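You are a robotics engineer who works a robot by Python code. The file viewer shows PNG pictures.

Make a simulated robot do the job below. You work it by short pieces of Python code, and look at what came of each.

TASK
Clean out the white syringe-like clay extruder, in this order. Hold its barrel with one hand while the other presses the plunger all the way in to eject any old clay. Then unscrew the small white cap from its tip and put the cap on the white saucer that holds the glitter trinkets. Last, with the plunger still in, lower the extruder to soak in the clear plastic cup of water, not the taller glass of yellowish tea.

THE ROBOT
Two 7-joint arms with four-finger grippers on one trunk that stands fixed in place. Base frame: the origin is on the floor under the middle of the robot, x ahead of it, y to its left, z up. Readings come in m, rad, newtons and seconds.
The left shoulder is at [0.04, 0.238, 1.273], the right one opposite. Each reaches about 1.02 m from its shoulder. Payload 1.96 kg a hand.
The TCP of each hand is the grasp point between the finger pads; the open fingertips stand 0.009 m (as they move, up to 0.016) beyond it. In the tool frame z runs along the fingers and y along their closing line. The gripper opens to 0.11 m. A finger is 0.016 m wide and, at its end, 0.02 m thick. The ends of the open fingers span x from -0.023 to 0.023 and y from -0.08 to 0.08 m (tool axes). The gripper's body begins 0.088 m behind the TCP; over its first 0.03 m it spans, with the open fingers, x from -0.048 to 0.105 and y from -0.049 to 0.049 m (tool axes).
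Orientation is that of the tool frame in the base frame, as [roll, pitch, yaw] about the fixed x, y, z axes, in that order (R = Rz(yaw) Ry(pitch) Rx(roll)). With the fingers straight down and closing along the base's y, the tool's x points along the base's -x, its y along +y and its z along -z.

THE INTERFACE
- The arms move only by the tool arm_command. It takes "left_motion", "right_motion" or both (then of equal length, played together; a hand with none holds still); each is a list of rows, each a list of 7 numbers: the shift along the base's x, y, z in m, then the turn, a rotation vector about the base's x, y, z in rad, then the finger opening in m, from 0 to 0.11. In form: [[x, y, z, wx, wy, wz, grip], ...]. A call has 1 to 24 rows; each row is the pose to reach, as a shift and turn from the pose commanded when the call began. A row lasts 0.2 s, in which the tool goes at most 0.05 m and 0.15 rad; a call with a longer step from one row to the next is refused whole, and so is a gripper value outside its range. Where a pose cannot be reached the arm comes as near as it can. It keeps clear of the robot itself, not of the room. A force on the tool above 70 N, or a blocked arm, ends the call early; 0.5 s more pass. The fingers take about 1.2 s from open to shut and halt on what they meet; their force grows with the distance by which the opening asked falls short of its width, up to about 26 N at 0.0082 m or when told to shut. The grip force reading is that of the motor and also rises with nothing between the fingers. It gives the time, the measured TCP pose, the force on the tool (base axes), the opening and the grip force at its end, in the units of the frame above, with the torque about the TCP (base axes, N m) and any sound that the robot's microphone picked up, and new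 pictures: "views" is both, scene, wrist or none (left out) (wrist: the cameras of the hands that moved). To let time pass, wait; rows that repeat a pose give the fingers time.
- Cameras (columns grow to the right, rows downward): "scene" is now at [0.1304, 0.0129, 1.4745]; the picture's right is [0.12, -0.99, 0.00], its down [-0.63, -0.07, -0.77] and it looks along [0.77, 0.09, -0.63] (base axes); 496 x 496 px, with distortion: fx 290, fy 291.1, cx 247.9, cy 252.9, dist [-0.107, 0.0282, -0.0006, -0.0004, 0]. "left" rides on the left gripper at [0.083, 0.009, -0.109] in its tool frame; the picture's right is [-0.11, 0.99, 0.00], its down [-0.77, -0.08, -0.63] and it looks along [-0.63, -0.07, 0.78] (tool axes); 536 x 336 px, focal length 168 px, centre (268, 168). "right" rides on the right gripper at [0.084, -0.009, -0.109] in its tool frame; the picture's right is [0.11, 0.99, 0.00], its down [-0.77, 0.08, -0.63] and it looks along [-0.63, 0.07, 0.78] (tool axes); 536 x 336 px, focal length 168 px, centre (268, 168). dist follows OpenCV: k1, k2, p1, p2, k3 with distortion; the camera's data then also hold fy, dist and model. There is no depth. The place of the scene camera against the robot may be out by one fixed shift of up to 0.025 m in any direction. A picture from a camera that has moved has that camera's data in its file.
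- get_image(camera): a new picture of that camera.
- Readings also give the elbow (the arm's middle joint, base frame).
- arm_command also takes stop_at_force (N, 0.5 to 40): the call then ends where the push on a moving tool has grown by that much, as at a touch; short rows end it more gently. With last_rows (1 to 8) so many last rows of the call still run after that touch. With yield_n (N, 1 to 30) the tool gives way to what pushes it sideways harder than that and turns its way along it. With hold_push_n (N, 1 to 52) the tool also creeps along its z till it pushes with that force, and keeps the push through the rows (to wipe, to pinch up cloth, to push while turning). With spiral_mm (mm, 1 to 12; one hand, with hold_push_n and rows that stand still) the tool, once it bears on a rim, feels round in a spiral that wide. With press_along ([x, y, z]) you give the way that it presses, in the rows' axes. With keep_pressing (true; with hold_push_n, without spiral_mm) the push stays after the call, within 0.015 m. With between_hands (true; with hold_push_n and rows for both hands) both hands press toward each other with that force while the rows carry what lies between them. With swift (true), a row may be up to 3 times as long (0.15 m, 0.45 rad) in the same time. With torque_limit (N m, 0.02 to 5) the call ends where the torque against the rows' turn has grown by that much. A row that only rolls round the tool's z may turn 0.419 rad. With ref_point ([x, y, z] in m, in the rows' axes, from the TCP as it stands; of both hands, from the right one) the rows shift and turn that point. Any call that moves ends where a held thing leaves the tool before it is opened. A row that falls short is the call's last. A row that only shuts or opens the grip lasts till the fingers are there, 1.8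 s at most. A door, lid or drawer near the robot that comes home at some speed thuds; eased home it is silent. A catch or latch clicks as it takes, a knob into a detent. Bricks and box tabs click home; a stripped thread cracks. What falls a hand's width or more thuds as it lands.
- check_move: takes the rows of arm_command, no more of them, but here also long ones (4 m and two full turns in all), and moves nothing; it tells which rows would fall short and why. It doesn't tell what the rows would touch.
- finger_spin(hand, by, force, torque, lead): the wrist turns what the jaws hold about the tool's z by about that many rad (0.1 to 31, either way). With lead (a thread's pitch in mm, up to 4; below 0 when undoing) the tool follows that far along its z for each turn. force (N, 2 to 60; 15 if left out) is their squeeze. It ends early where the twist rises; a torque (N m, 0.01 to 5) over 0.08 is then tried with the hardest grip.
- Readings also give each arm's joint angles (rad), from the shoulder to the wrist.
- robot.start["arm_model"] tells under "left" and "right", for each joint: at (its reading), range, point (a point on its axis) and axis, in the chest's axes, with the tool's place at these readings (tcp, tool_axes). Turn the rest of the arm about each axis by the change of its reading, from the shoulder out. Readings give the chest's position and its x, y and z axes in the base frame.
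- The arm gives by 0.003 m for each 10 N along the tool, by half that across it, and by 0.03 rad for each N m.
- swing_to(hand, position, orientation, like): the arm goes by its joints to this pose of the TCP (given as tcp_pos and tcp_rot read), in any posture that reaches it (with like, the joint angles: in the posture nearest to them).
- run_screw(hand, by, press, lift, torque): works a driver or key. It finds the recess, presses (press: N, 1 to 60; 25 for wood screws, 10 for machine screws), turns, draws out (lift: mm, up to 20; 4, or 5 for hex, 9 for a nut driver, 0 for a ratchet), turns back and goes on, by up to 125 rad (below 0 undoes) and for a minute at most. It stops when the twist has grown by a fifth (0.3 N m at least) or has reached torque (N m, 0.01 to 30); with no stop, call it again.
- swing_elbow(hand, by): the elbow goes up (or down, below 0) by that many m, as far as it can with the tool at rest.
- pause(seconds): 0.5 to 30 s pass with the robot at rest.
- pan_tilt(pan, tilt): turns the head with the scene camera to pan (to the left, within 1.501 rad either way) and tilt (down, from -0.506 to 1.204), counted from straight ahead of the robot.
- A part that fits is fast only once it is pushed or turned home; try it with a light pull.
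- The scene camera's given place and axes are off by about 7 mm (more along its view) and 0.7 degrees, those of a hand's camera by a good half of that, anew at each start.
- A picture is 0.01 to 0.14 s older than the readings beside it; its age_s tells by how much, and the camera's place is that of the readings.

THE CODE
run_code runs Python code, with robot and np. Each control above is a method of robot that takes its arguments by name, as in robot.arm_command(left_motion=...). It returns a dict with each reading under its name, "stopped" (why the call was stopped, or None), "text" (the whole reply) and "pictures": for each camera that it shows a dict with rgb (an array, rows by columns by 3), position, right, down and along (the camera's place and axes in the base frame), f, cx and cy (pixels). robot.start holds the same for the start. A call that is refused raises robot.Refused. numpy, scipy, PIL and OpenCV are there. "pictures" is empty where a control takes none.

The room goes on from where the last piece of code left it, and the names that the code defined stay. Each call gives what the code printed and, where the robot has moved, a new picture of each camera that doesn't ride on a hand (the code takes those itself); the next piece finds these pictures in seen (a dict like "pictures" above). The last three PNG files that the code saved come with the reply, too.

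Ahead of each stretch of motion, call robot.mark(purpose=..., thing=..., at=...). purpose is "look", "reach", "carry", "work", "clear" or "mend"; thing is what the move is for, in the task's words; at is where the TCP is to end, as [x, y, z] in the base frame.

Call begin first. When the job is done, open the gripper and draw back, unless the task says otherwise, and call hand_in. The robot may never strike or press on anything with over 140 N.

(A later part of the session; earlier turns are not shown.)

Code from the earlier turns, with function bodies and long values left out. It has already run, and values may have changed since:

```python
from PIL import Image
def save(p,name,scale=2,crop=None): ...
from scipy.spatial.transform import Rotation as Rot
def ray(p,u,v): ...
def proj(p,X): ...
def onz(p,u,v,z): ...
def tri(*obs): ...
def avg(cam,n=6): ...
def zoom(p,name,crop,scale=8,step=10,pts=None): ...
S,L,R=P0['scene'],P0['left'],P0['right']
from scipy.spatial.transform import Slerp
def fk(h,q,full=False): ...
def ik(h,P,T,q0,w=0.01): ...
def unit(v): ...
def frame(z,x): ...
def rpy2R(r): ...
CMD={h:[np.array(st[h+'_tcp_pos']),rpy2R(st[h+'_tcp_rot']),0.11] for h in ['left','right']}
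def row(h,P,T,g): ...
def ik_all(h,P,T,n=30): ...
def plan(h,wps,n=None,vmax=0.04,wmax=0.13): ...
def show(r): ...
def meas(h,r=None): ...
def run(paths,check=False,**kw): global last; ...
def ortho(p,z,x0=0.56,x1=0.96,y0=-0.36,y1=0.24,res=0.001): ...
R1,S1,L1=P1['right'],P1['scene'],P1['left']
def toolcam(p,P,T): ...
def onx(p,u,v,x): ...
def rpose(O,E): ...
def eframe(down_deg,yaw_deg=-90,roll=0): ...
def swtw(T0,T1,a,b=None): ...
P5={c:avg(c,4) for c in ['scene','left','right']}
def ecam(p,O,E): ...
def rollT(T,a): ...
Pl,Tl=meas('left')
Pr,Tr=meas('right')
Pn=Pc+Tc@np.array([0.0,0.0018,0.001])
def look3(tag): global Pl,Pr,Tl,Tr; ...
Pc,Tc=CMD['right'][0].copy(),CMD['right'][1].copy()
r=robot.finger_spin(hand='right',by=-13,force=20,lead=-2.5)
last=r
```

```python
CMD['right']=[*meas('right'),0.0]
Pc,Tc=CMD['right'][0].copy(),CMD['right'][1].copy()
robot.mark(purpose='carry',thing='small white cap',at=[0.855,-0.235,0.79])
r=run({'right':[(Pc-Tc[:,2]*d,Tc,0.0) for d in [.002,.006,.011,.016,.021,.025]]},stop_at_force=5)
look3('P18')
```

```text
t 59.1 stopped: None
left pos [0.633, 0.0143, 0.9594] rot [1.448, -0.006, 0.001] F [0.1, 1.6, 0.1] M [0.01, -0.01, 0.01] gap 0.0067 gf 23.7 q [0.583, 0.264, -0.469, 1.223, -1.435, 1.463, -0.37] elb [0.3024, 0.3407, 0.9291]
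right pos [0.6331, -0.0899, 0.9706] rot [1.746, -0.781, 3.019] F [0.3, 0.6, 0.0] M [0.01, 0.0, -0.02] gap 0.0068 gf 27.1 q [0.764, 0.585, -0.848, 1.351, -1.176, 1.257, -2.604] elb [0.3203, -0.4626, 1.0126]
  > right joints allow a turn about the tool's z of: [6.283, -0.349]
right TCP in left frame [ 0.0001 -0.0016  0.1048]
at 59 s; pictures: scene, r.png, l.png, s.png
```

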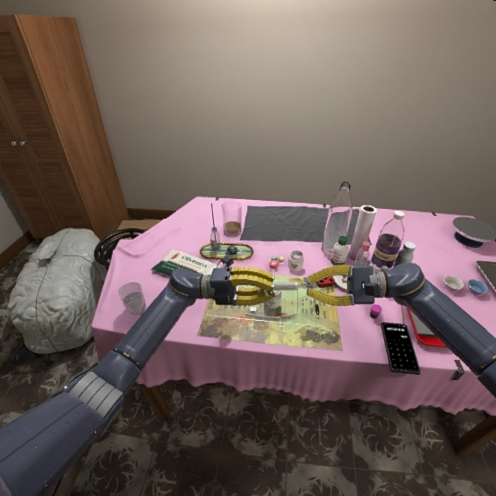

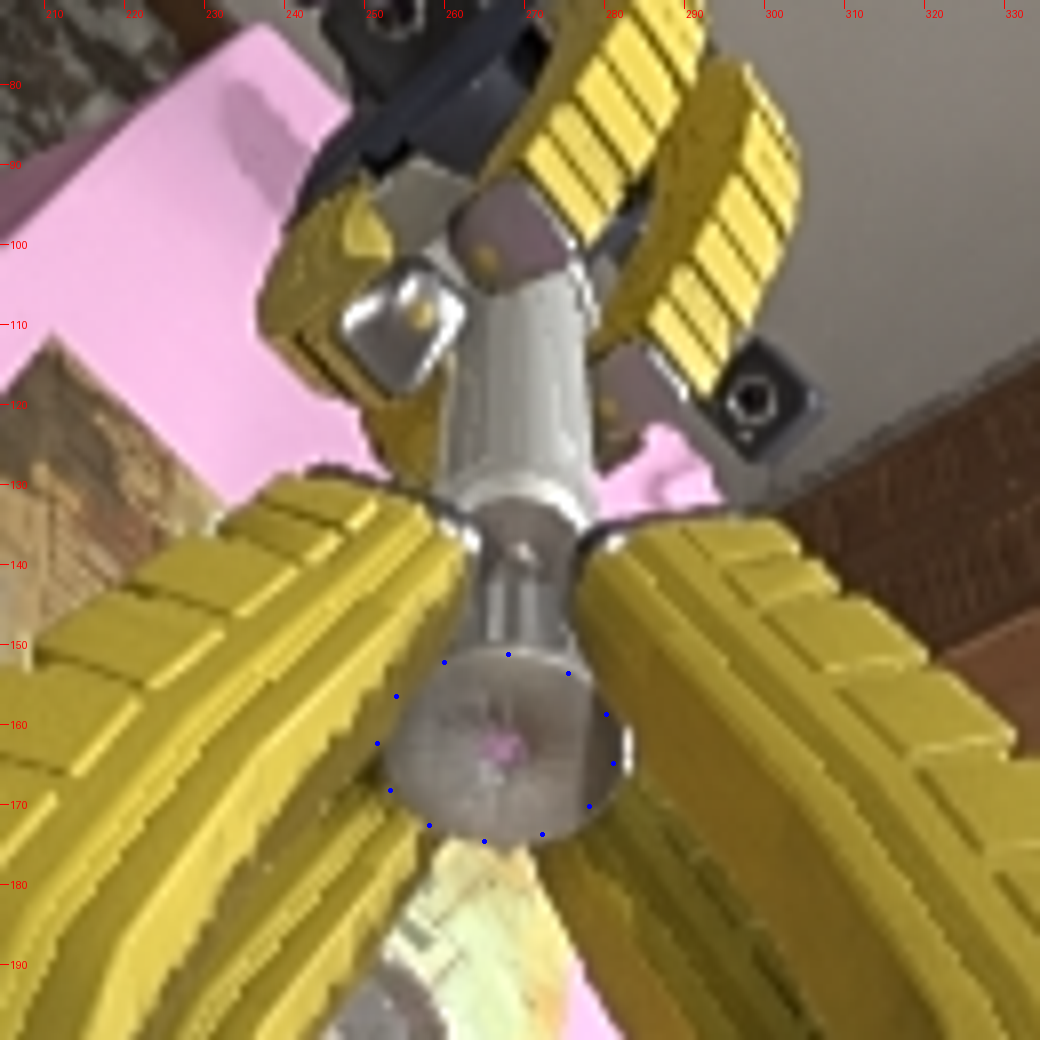

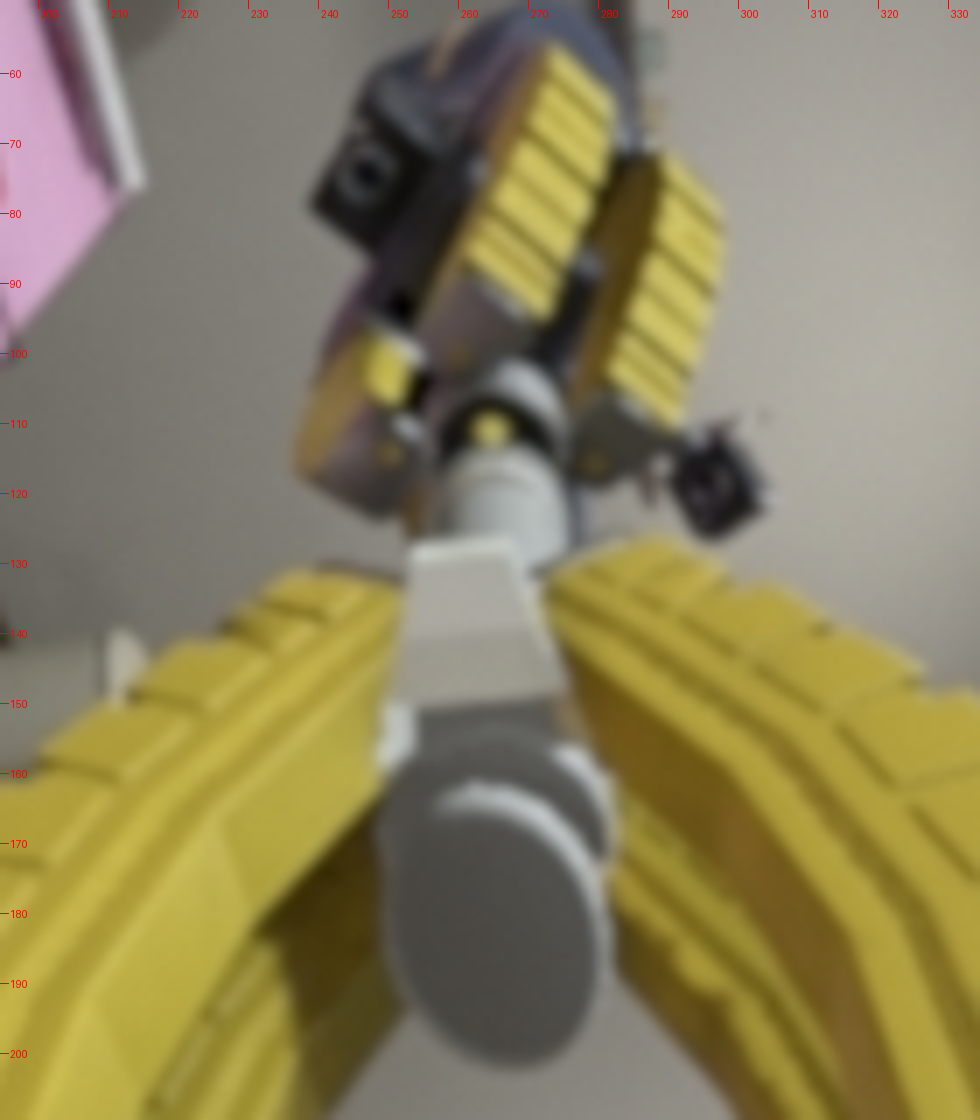

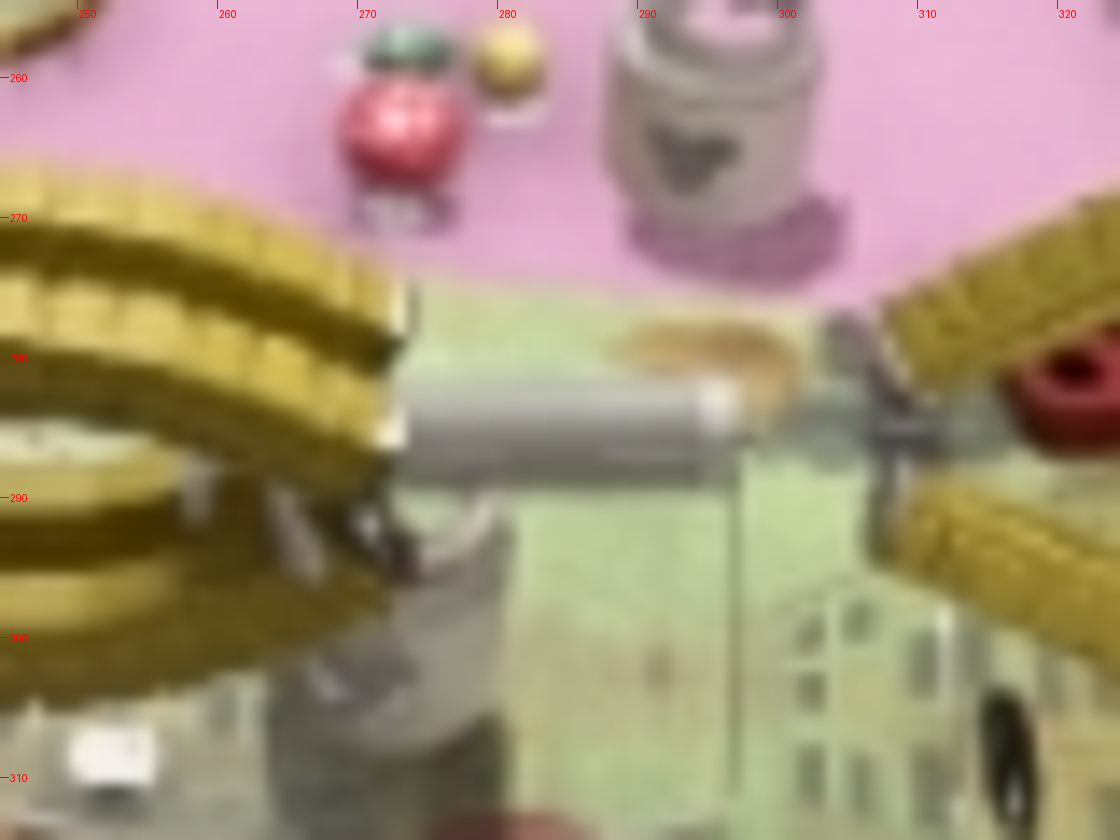

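```python
zoom(P5['scene'],'s.png',(305,175,425,325),8)
zoom(R1,'r.png',(0,45,210,255),6)
zoom(P5['right'],'r2.png',(330,135,536,336),6)
```

```text
at 59 s; pictures: s.png, r.png, r2.png
```

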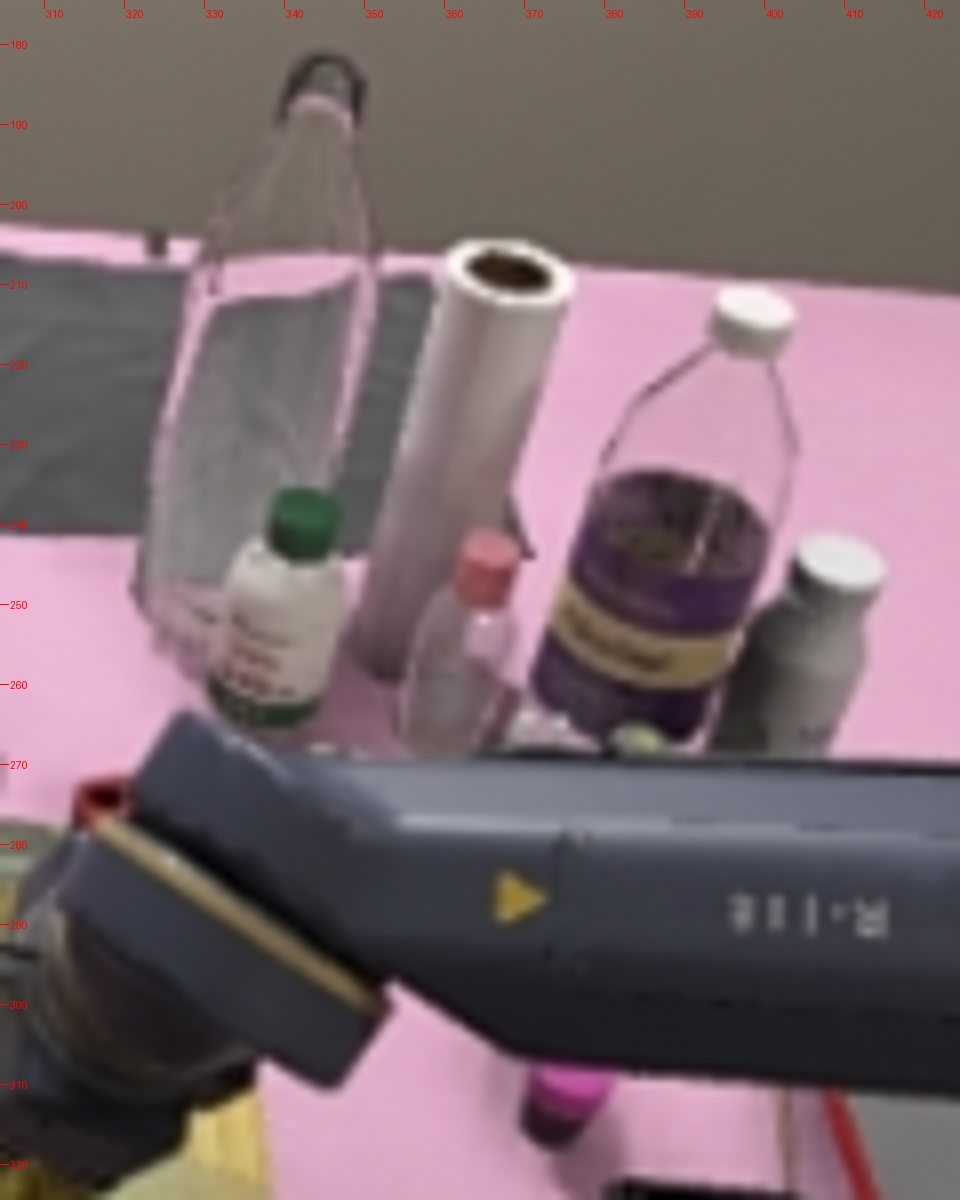

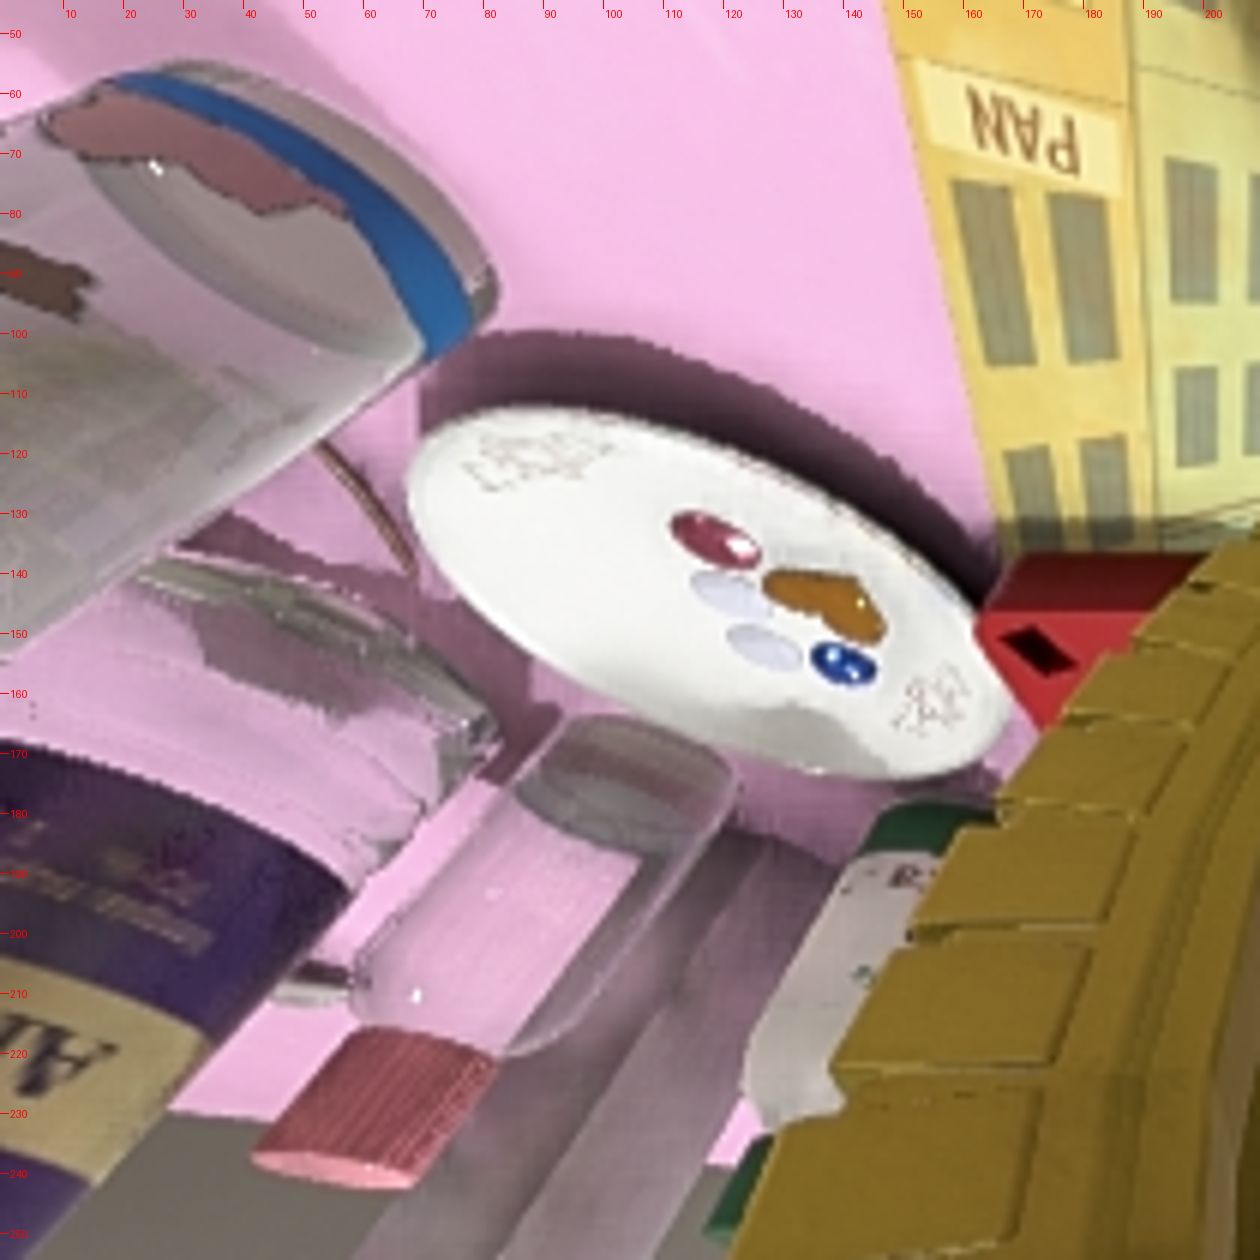

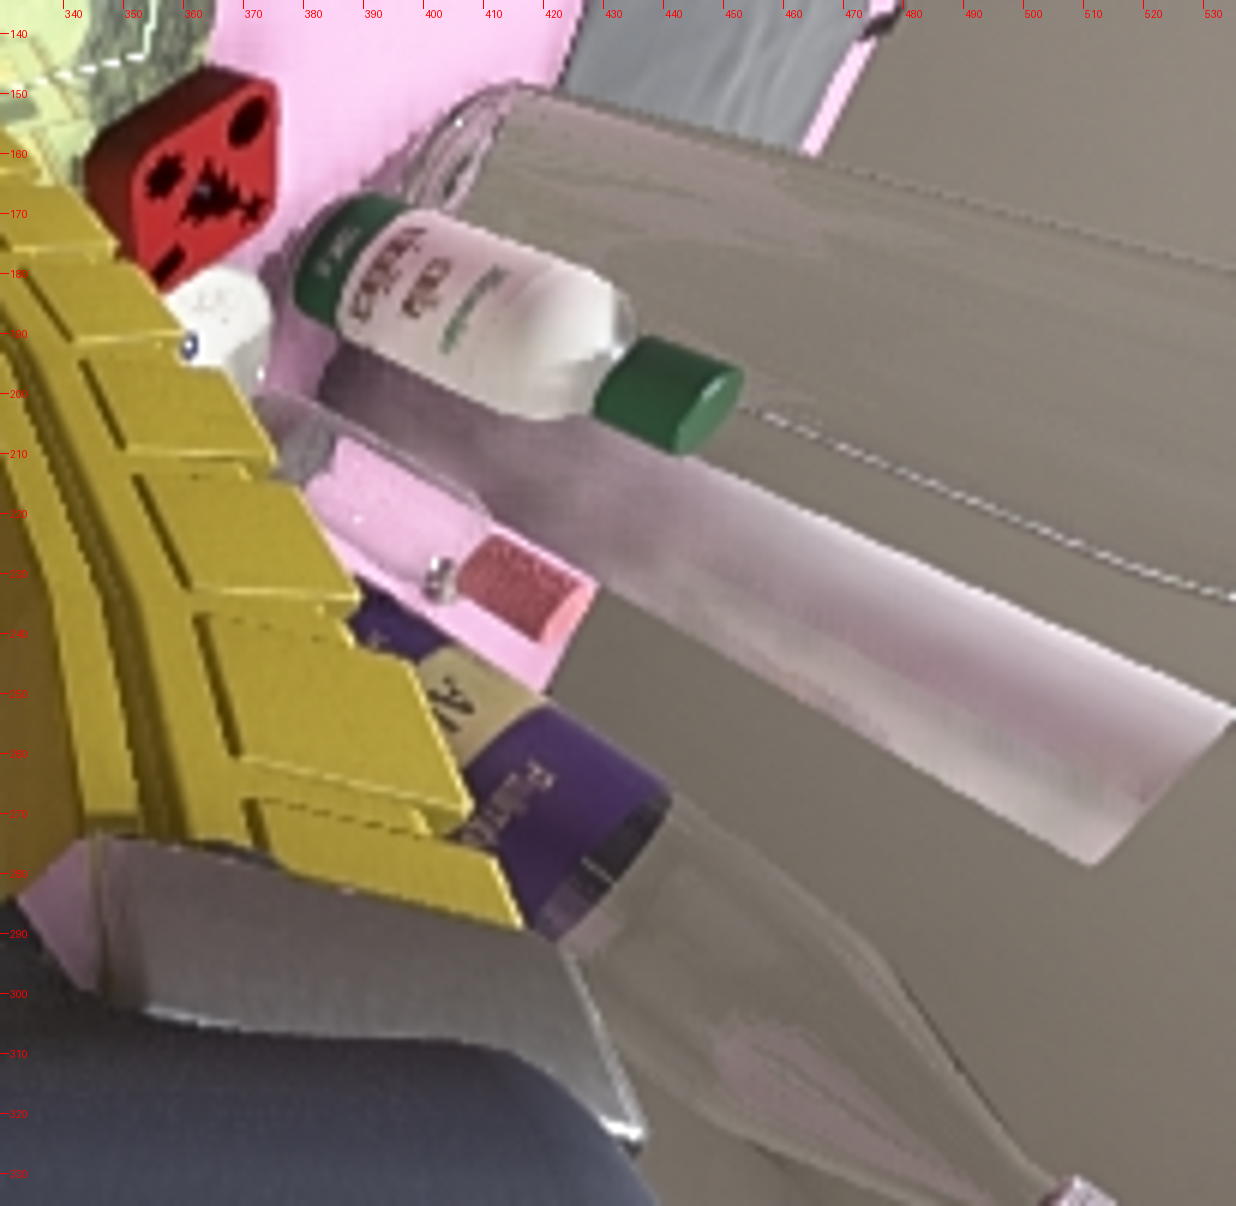

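```python
S5,R5=P5['scene'],P5['right']
print('green top',tri((S5,342.5,237.5),(R5,447.5,202.5),(L,116.5,234)))
print('pink top',tri((S5,365.5,242.5),(R5,424,236.5),(R1,55,239.5),(L,92,232.5)))
print('roll top',tri((S5,368,208),(R5,523,265),(L,79,269)))
print('alc top',tri((S5,398.7,212.7),(L,22,272.7)))
print('blue gem',tri((R1,140,155),(L,120.5,198.5),(R,207.5,185.3)))
print('red gem',tri((R1,118.7,134.5),(L,112.3,192.5),(R,204,178.5)))
print('red block tree',tri((R5,365,166),(R,226,187.3)))
def fitcirc(pts):
    pts=np.array(pts);A=np.c_[2*pts[:,:2],np.ones(len(pts))];s=np.linalg.lstsq(A,(pts[:,:2]**2).sum(1),rcond=None)[0];return s[:2],np.sqrt(s[2]+s[:2]@s[:2])
for z in [.772,.777,.782]:
    print('saucer',z,fitcirc([onz(R1,u_,v_,z) for u_,v_ in [(67.3,127),(72,116.5),(90,111.8),(115,115.3),(140,127),(160,144),(167,162),(150,174),(125,171.7),(100,161),(80,148)]]),
      fitcirc([onz(L,u_,v_,z) for u_,v_ in [(96.3,192),(100,187.7),(110,187),(120,190.5),(128,197),(130,202),(122,205.3),(103,201)]]))
print('spray base',fitcirc([onz(R1,u_,v_,.766) for u_,v_ in [(33,54.3),(45,57),(60,65),(73,77),(82,91)]]))
zoom(L,'l.png',(35,165,135,235),12,pts=[[.805,-.303,z] for z in [.765,.85,.87,.89,.91,.93]])
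zoom(R5,'r2.png',(0,0,536,336),2)
Image.fromarray(ortho(R1,.772,.76,.96,-.35,-.15,.0002)).save('o.png')
```

```text
green top (array([ 0.9606, -0.2211,  0.8838]), [0.004534138622375546, 0.0017195481230889587, 0.0035013189865539737])
pink top (array([ 0.9507, -0.3043,  0.8786]), [0.006178105561824414, 0.0023946673001995072, 0.007553763063468853, 0.0045901223838134735])
roll top (array([ 1.0097, -0.2975,  0.9802]), [0.004522399603623686, 0.00462554275109012, 0.005078171021911105])
alc top (array([ 0.911 , -0.3546,  1.0294]), [0.0005348694188390102, 0.0005348694188393306])
blue gem (array([ 0.8941, -0.2537,  0.7671]), [0.0013729091418621514, 0.0022053230177219753, 0.00277891048044476])
red gem (array([ 0.8614, -0.2699,  0.7652]), [0.0011186156619282656, 0.0028332611570553124, 0.003326693759992645])
red block tree (array([ 0.8838, -0.1775,  0.7707]), [0.004467514127615897, 0.004467514127615919])
saucer 0.772 (array([ 0.8818, -0.2678]), np.float64(0.05681810139271529)) (array([ 0.8829, -0.2734]), np.float64(0.056607123148397664))
saucer 0.777 (array([ 0.8754, -0.2631]), np.float64(0.055033613283659355)) (array([ 0.8768, -0.2669]), np.float64(0.05595825653734163))
saucer 0.782 (array([ 0.8689, -0.2584]), np.float64(0.053249125174577784)) (array([ 0.8706, -0.2603]), np.float64(0.05530938992629674))
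spray base (array([ 0.7993, -0.3011]), np.float64(0.020245682696946214))
at 59 s; pictures: l.png, r2.png, o.png
```

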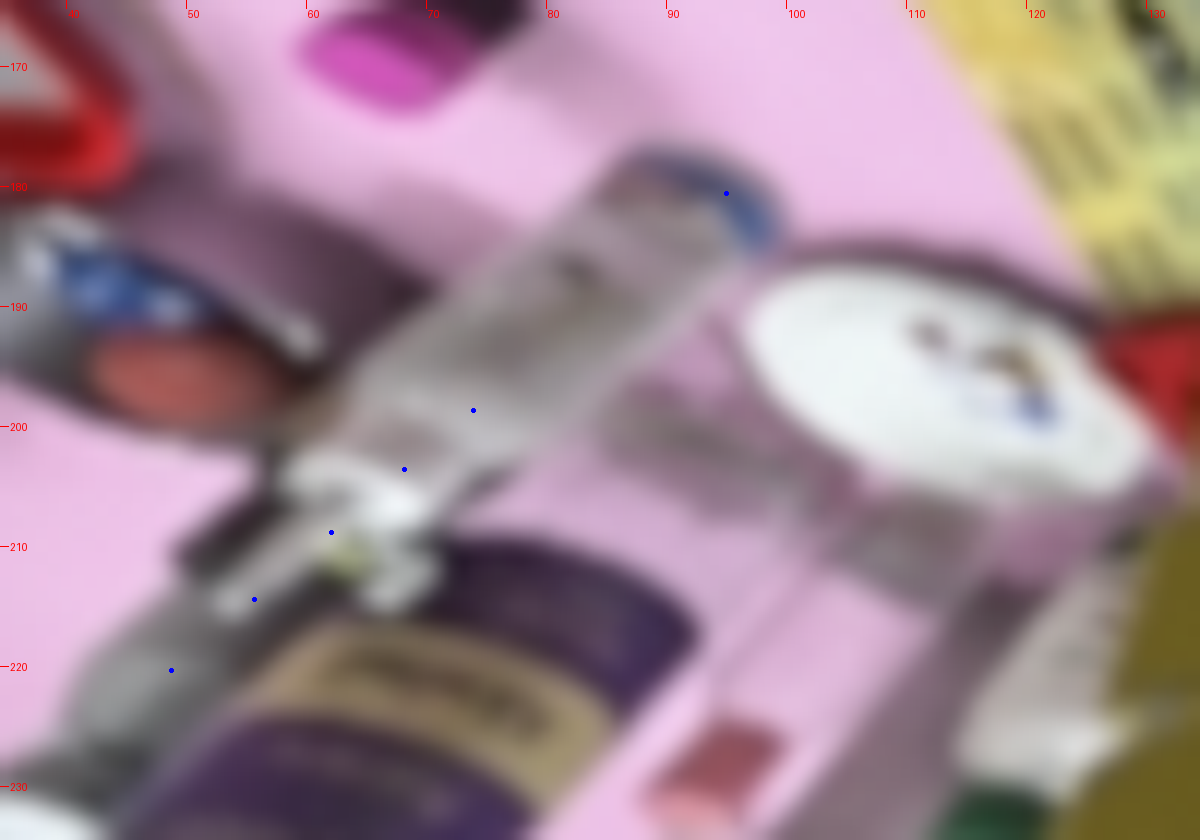

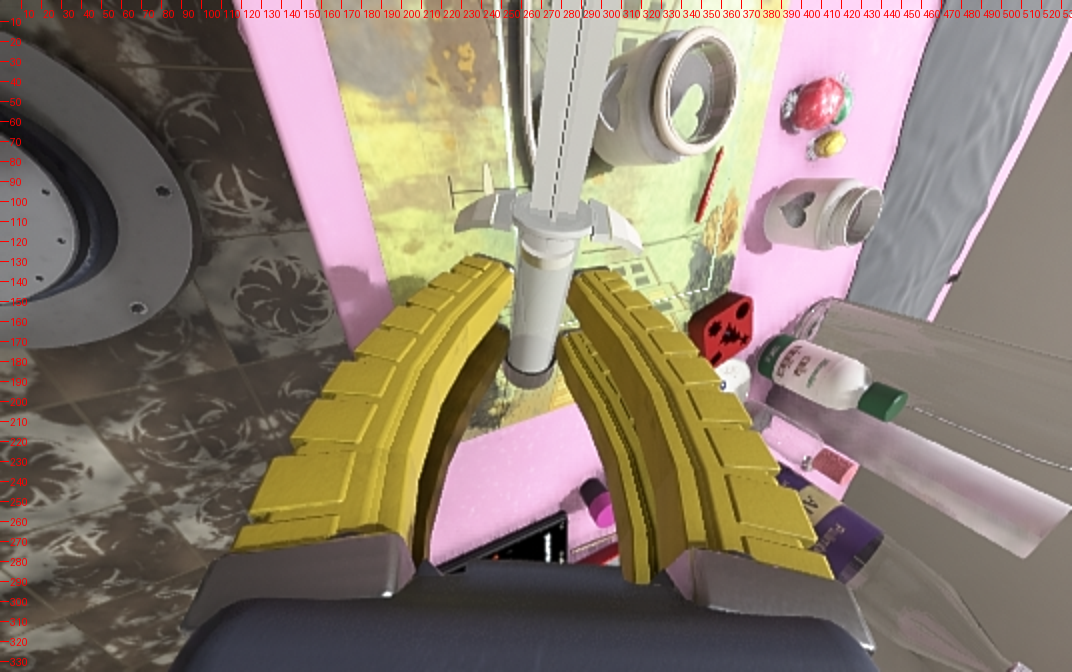

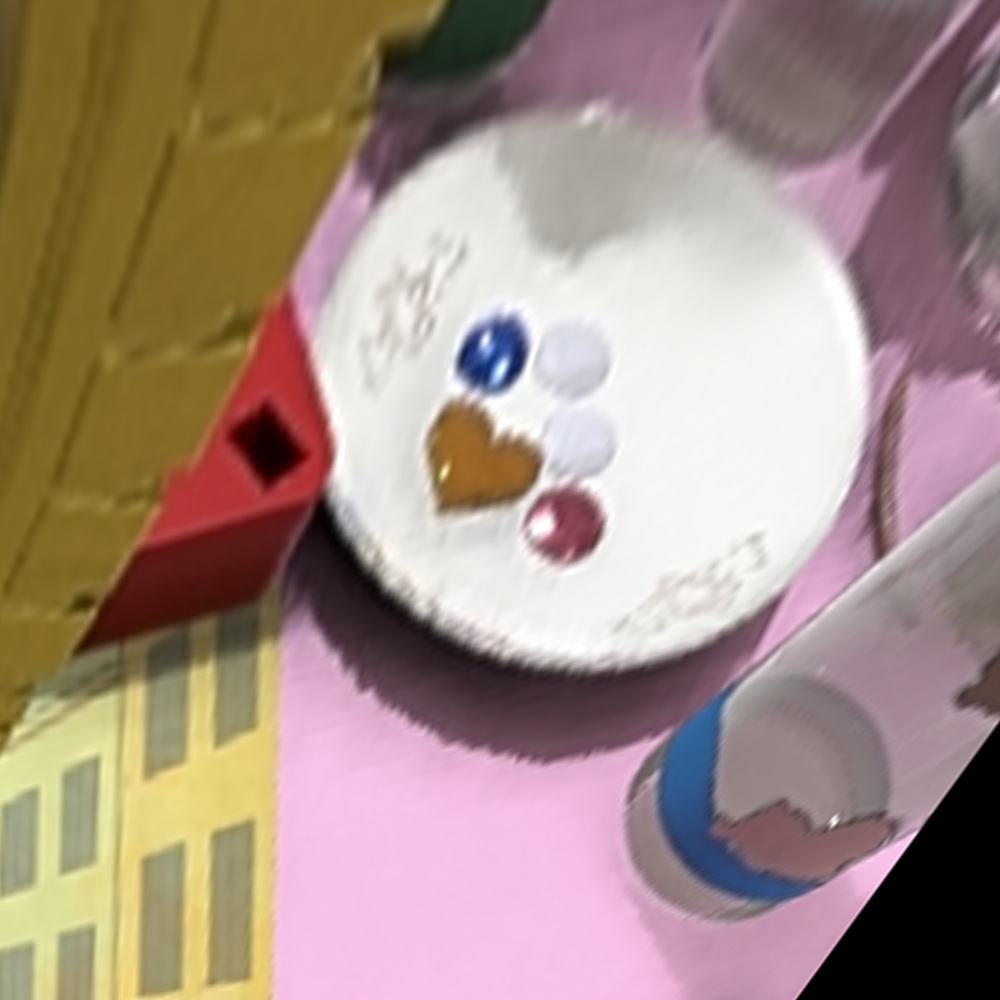

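```python
def boxpts(x,y,z,st=.008):
    g=[np.linspace(a,b,max(2,int(abs(b-a)/st)+1)) for a,b in (x,y,z)]
    return np.array(np.meshgrid(*g)).reshape(3,-1).T
def grip_pts(gap):
    pts=[boxpts((-.028,.028),(-.05,.05),(-.15,-.088)),boxpts((-.049,-.028),(-.022,.022),(-.14,-.088)),boxpts((.03,.11),(-.024,.01),(-.15,-.098))]
    for z in np.linspace(-.088,.013,14):
        t=(z+.088)/.101;yo=.049+(gap/2+.018-.049)*t+.05*t*(1-t)
        pts.append(boxpts((-.023,.023),(-yo,yo),(z,z)))
    for z in np.linspace(-.28,-.15,8):
        pts.append(np.array([[.05*np.cos(t),.05*np.sin(t),z] for t in np.linspace(0,6.28,16)]))
    return np.vstack(pts)
GP=grip_pts(.02)
OBS=[((.80,-.30),.021,.865),((.80,-.30),.013,.885),((.80,-.30),.007,.92),((.91,-.36),.042,1.03),((.951,-.304),.018,.88),((.965,-.225),.025,.885),((1.01,-.2975),.025,.98),((1.03,-.205),.042,1.06),((.872,-.175),.036,.79),((.748,.007),.029,.835)]
def clearance(P,T,G=None):
    W=(GP if G is None else G)@T.T+P;out=[]
    for c,r_,top in OBS:
        dr=np.linalg.norm(W[:,:2]-c,axis=1)-r_;dz=W[:,2]-top
        out.append(np.where((dr>0)&(dz>0),np.hypot(dr,dz),np.maximum(dr,dz)).min())
    return np.array(out)
SC=np.array([.875,-.261])
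def sz(xy):
    r_=np.linalg.norm(xy-SC,axis=-1);return np.where(r_>.056,.764,.768+np.clip((r_-.03)/.025,0,1)*.010)
TIP=np.array([[x,y,.006+.4*(abs(y)-.003)] for x in [-.022,-.015,-.008,.008,.015,.022] for y in [-.021,-.012,-.004,.004,.012,.021]])
SH=np.array([.04,-.2373,1.2731])
def place_pose(spot,lean,az,cam):
    a,b,c=np.radians([lean,az,cam]);z=-np.array([np.sin(a)*np.cos(b),np.sin(a)*np.sin(b),np.cos(a)])
    T=frame(z,[np.cos(c),np.sin(c),0]);P=np.r_[spot,0.8]-z*.006
    W=TIP@T.T+P;P[2]-=(W[:,2]-sz(W[:,:2])).min()-.001
    return P,T
for spot in [(.843,-.247),(.84,-.255),(.878,-.288),(.865,-.287),(.85,-.23)]:
    res=[]
    for lean in range(20,56,3):
        for az in range(110,181,10):
            for cam in range(30,181,15):
                P,T=place_pose(np.array(spot),lean,az,cam)
                if np.linalg.norm(P-T[:,2]*.228-SH)>.778: continue
                cl=clearance(P,T)
                if cl[:3].min()>.018 and cl.min()>.006: res.append((round(P[2]+T[2,2]*.006-sz(np.array(spot))-.006,4),lean,az,cam,round(cl[:3].min(),3),round(cl[3:].min(),3)))
    res.sort();print(spot,[tuple(map(float,x)) for x in res[:5]])
```

```text
(0.843, -0.247) [(0.0192, 26.0, 140.0, 45.0, 0.019, 0.012), (0.0198, 29.0, 140.0, 45.0, 0.022, 0.012), (0.0198, 29.0, 140.0, 60.0, 0.02, 0.018), (0.0199, 35.0, 130.0, 45.0, 0.024, 0.012), (0.0202, 32.0, 140.0, 60.0, 0.023, 0.018)]
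(0.84, -0.255) []
(0.878, -0.288) []
(0.865, -0.287) []
(0.85, -0.23) []
at 59 s; pictures: none, as the robot has not moved
```

```python
Pp,Tp=place_pose(np.array([.843,-.248]),29,140,60)
Ppre=Pp-Tp[:,2]*0.045
T0=CMD['right'][1]
print(Pp,Ppre,Rot.from_matrix(Tp@T0.T).magnitude())
slp=Slerp([0,1],Rot.from_matrix([T0,Tp]))
wps=[(np.array([0.672,-0.15,0.945]),slp(.3).as_matrix(),0),(np.array([0.735,-0.19,0.91]),slp(.63).as_matrix(),0),(np.array([0.80,-0.215,0.87]),slp(.95).as_matrix(),0),(Ppre,Tp,0)]
pr=plan('right',wps)
run({'right':pr},check=True)
qr=np.array(last['right_joint angles']);tipL=Pl+Tl[:,2]*.075
for P,T,g in pr:
    qr,e1,_=ik('right',P,T,qr);J=fk('right',qr,True)[2]
    print(P,qr.round(2),'wrist',J[5].round(3),'clear',clearance(P,T).min().round(3),'to extruder',np.linalg.norm(GP@T.T+P-tipL,axis=1).min().round(3))
print(ik('right',Pp,Tp,qr))
print(robot.check_move(right_motion=[row('right',*p) for p in pr[::2]]+[row('right',Ppre,Tp,0),row('right',Pp,Tp,0),row('right',Pp+[.005,0,-.008],Tp,0)])['text'])
```

```text
[ 0.8408 -0.2461  0.8007] [ 0.8241 -0.2321  0.84  ] 1.9393628445678026
18 rows: every row is in reach
[ 0.6357 -0.0943  0.9693] [ 0.76  0.6  -0.85  1.37 -1.19  1.22 -2.55] wrist [ 0.629 -0.32   1.004] clear 0.132 to extruder 0.021
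[ 0.6408 -0.1053  0.9655] [ 0.76  0.64 -0.86  1.42 -1.23  1.13 -2.44] wrist [ 0.62  -0.327  1.013] clear 0.137 to extruder 0.03
[ 0.6484 -0.1192  0.9602] [ 0.77  0.68 -0.88  1.48 -1.29  1.02 -2.27] wrist [ 0.609 -0.334  1.025] clear 0.139 to extruder 0.04
[ 0.6567 -0.1319  0.9547] [ 0.79  0.72 -0.91  1.53 -1.38  0.93 -2.08] wrist [ 0.601 -0.337  1.037] clear 0.138 to extruder 0.052
[ 0.6657 -0.1433  0.9489] [ 0.82  0.75 -0.96  1.57 -1.51  0.86 -1.87] wrist [ 0.595 -0.336  1.048] clear 0.134 to extruder 0.064
[ 0.6754 -0.1532  0.943 ] [ 0.85  0.77 -1.01  1.6  -1.67  0.82 -1.65] wrist [ 0.591 -0.33   1.059] clear 0.13 to extruder 0.077
[ 0.6862 -0.1621  0.9367] [ 0.88  0.77 -1.05  1.62 -1.86  0.82 -1.43] wrist [ 0.59  -0.322  1.068] clear 0.125 to extruder 0.089
[ 0.6982 -0.1702  0.9302] [ 0.92  0.76 -1.07  1.63 -2.05  0.87 -1.24] wrist [ 0.593 -0.31   1.076] clear 0.113 to extruder 0.103
[ 0.7108 -0.1776  0.9234] [ 0.95  0.74 -1.1   1.63 -2.22  0.94 -1.09] wrist [ 0.598 -0.296  1.082] clear 0.1 to extruder 0.099
[ 0.7236 -0.1844  0.9164] [ 0.98  0.71 -1.14  1.61 -2.37  1.04 -0.97] wrist [ 0.606 -0.28   1.087] clear 0.087 to extruder 0.087
[ 0.7362 -0.1906  0.9093] [ 1.02  0.68 -1.18  1.58 -2.5   1.13 -0.88] wrist [ 0.617 -0.262  1.09 ] clear 0.076 to extruder 0.08
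[ 0.748  -0.1955  0.9029] [ 1.06  0.63 -1.23  1.53 -2.6   1.24 -0.8 ] wrist [ 0.629 -0.242  1.091] clear 0.066 to extruder 0.082
[ 0.7595 -0.1993  0.8969] [ 1.11  0.58 -1.28  1.48 -2.69  1.34 -0.75] wrist [ 0.643 -0.221  1.092] clear 0.059 to extruder 0.09
[ 0.7714 -0.2032  0.8902] [ 1.15  0.53 -1.33  1.4  -2.75  1.43 -0.71] wrist [ 0.66  -0.199  1.089] clear 0.051 to extruder 0.101
[ 0.7847 -0.2081  0.8816] [ 1.18  0.46 -1.38  1.29 -2.8   1.51 -0.69] wrist [ 0.681 -0.179  1.083] clear 0.041 to extruder 0.103
[ 0.8003 -0.2152  0.8697] [ 1.21  0.38 -1.43  1.13 -2.82  1.56 -0.69] wrist [ 0.707 -0.162  1.071] clear 0.032 to extruder 0.108
[ 0.8159 -0.2259  0.8509] [ 1.2   0.31 -1.43  0.97 -2.83  1.53 -0.71] wrist [ 0.728 -0.161  1.051] clear 0.028 to extruder 0.111
[ 0.8241 -0.2321  0.84  ] [ 1.2   0.27 -1.43  0.87 -2.82  1.5  -0.73] wrist [ 0.739 -0.161  1.039] clear 0.026 to extruder 0.113
(array([ 1.1557,  0.1874, -1.382 ,  0.6256, -2.7842,  1.3351, -0.7773]), np.float64(4.525192035382647e-06), np.float64(1.530159989909462e-05))
every row is in reach
at 59 s; pictures: scene
```

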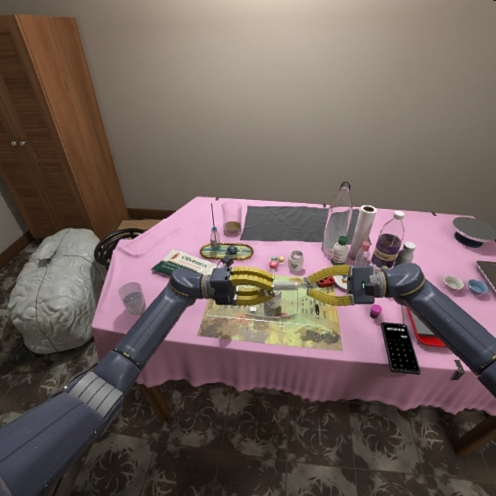

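```python
robot.mark(purpose='carry',thing='small white cap',at=list(map(float,Pp)))
r=run({'right':pr})
P19={c:avg(c,3) for c in ['left','right','scene']}
Pr,Tr=meas('right')
circ=lambda c,r_,z,n=16:[np.array([c[0]+r_*np.cos(t),c[1]+r_*np.sin(t),z]) for t in np.linspace(0,2*np.pi,n,endpoint=False)]
ov=circ(SC,.055,.777)+circ((.843,-.248),.012,.771,8)+circ((.8,-.3),.02,.765)+circ((.8,-.3),.02,.855)+circ((.8,-.3),.007,.915,6)
zoom(P19['right'],'r.png',(120,0,460,300),4,20,pts=ov)
save(P19['left'],'l.png',2.5)
zoom(P19['scene'],'s.png',(290,200,420,330),8,pts=ov)
```

```text
t 63.1 stopped: None
left pos [0.633, 0.0143, 0.9594] rot [1.448, -0.006, 0.001] F [0.5, -0.2, -0.2] M [0.02, -0.03, 0.01] gap 0.0067 gf 24.0 q [0.583, 0.264, -0.469, 1.223, -1.435, 1.463, -0.37] elb [0.3024, 0.3407, 0.9291]
right pos [0.8263, -0.2347, 0.8389] rot [2.642, 0.074, 1.004] F [0.3, -0.4, 0.1] M [0.0, 0.04, 0.0] gap 0.0068 gf 26.2 q [1.316, 0.262, -1.759, 0.85, -2.515, 1.349, -0.576] elb [0.4598, -0.3242, 1.159]
  > right joints allow a turn about the tool's z of: [3.665, -2.618]
at 63 s; pictures: scene, r.png, l.png, s.png
```

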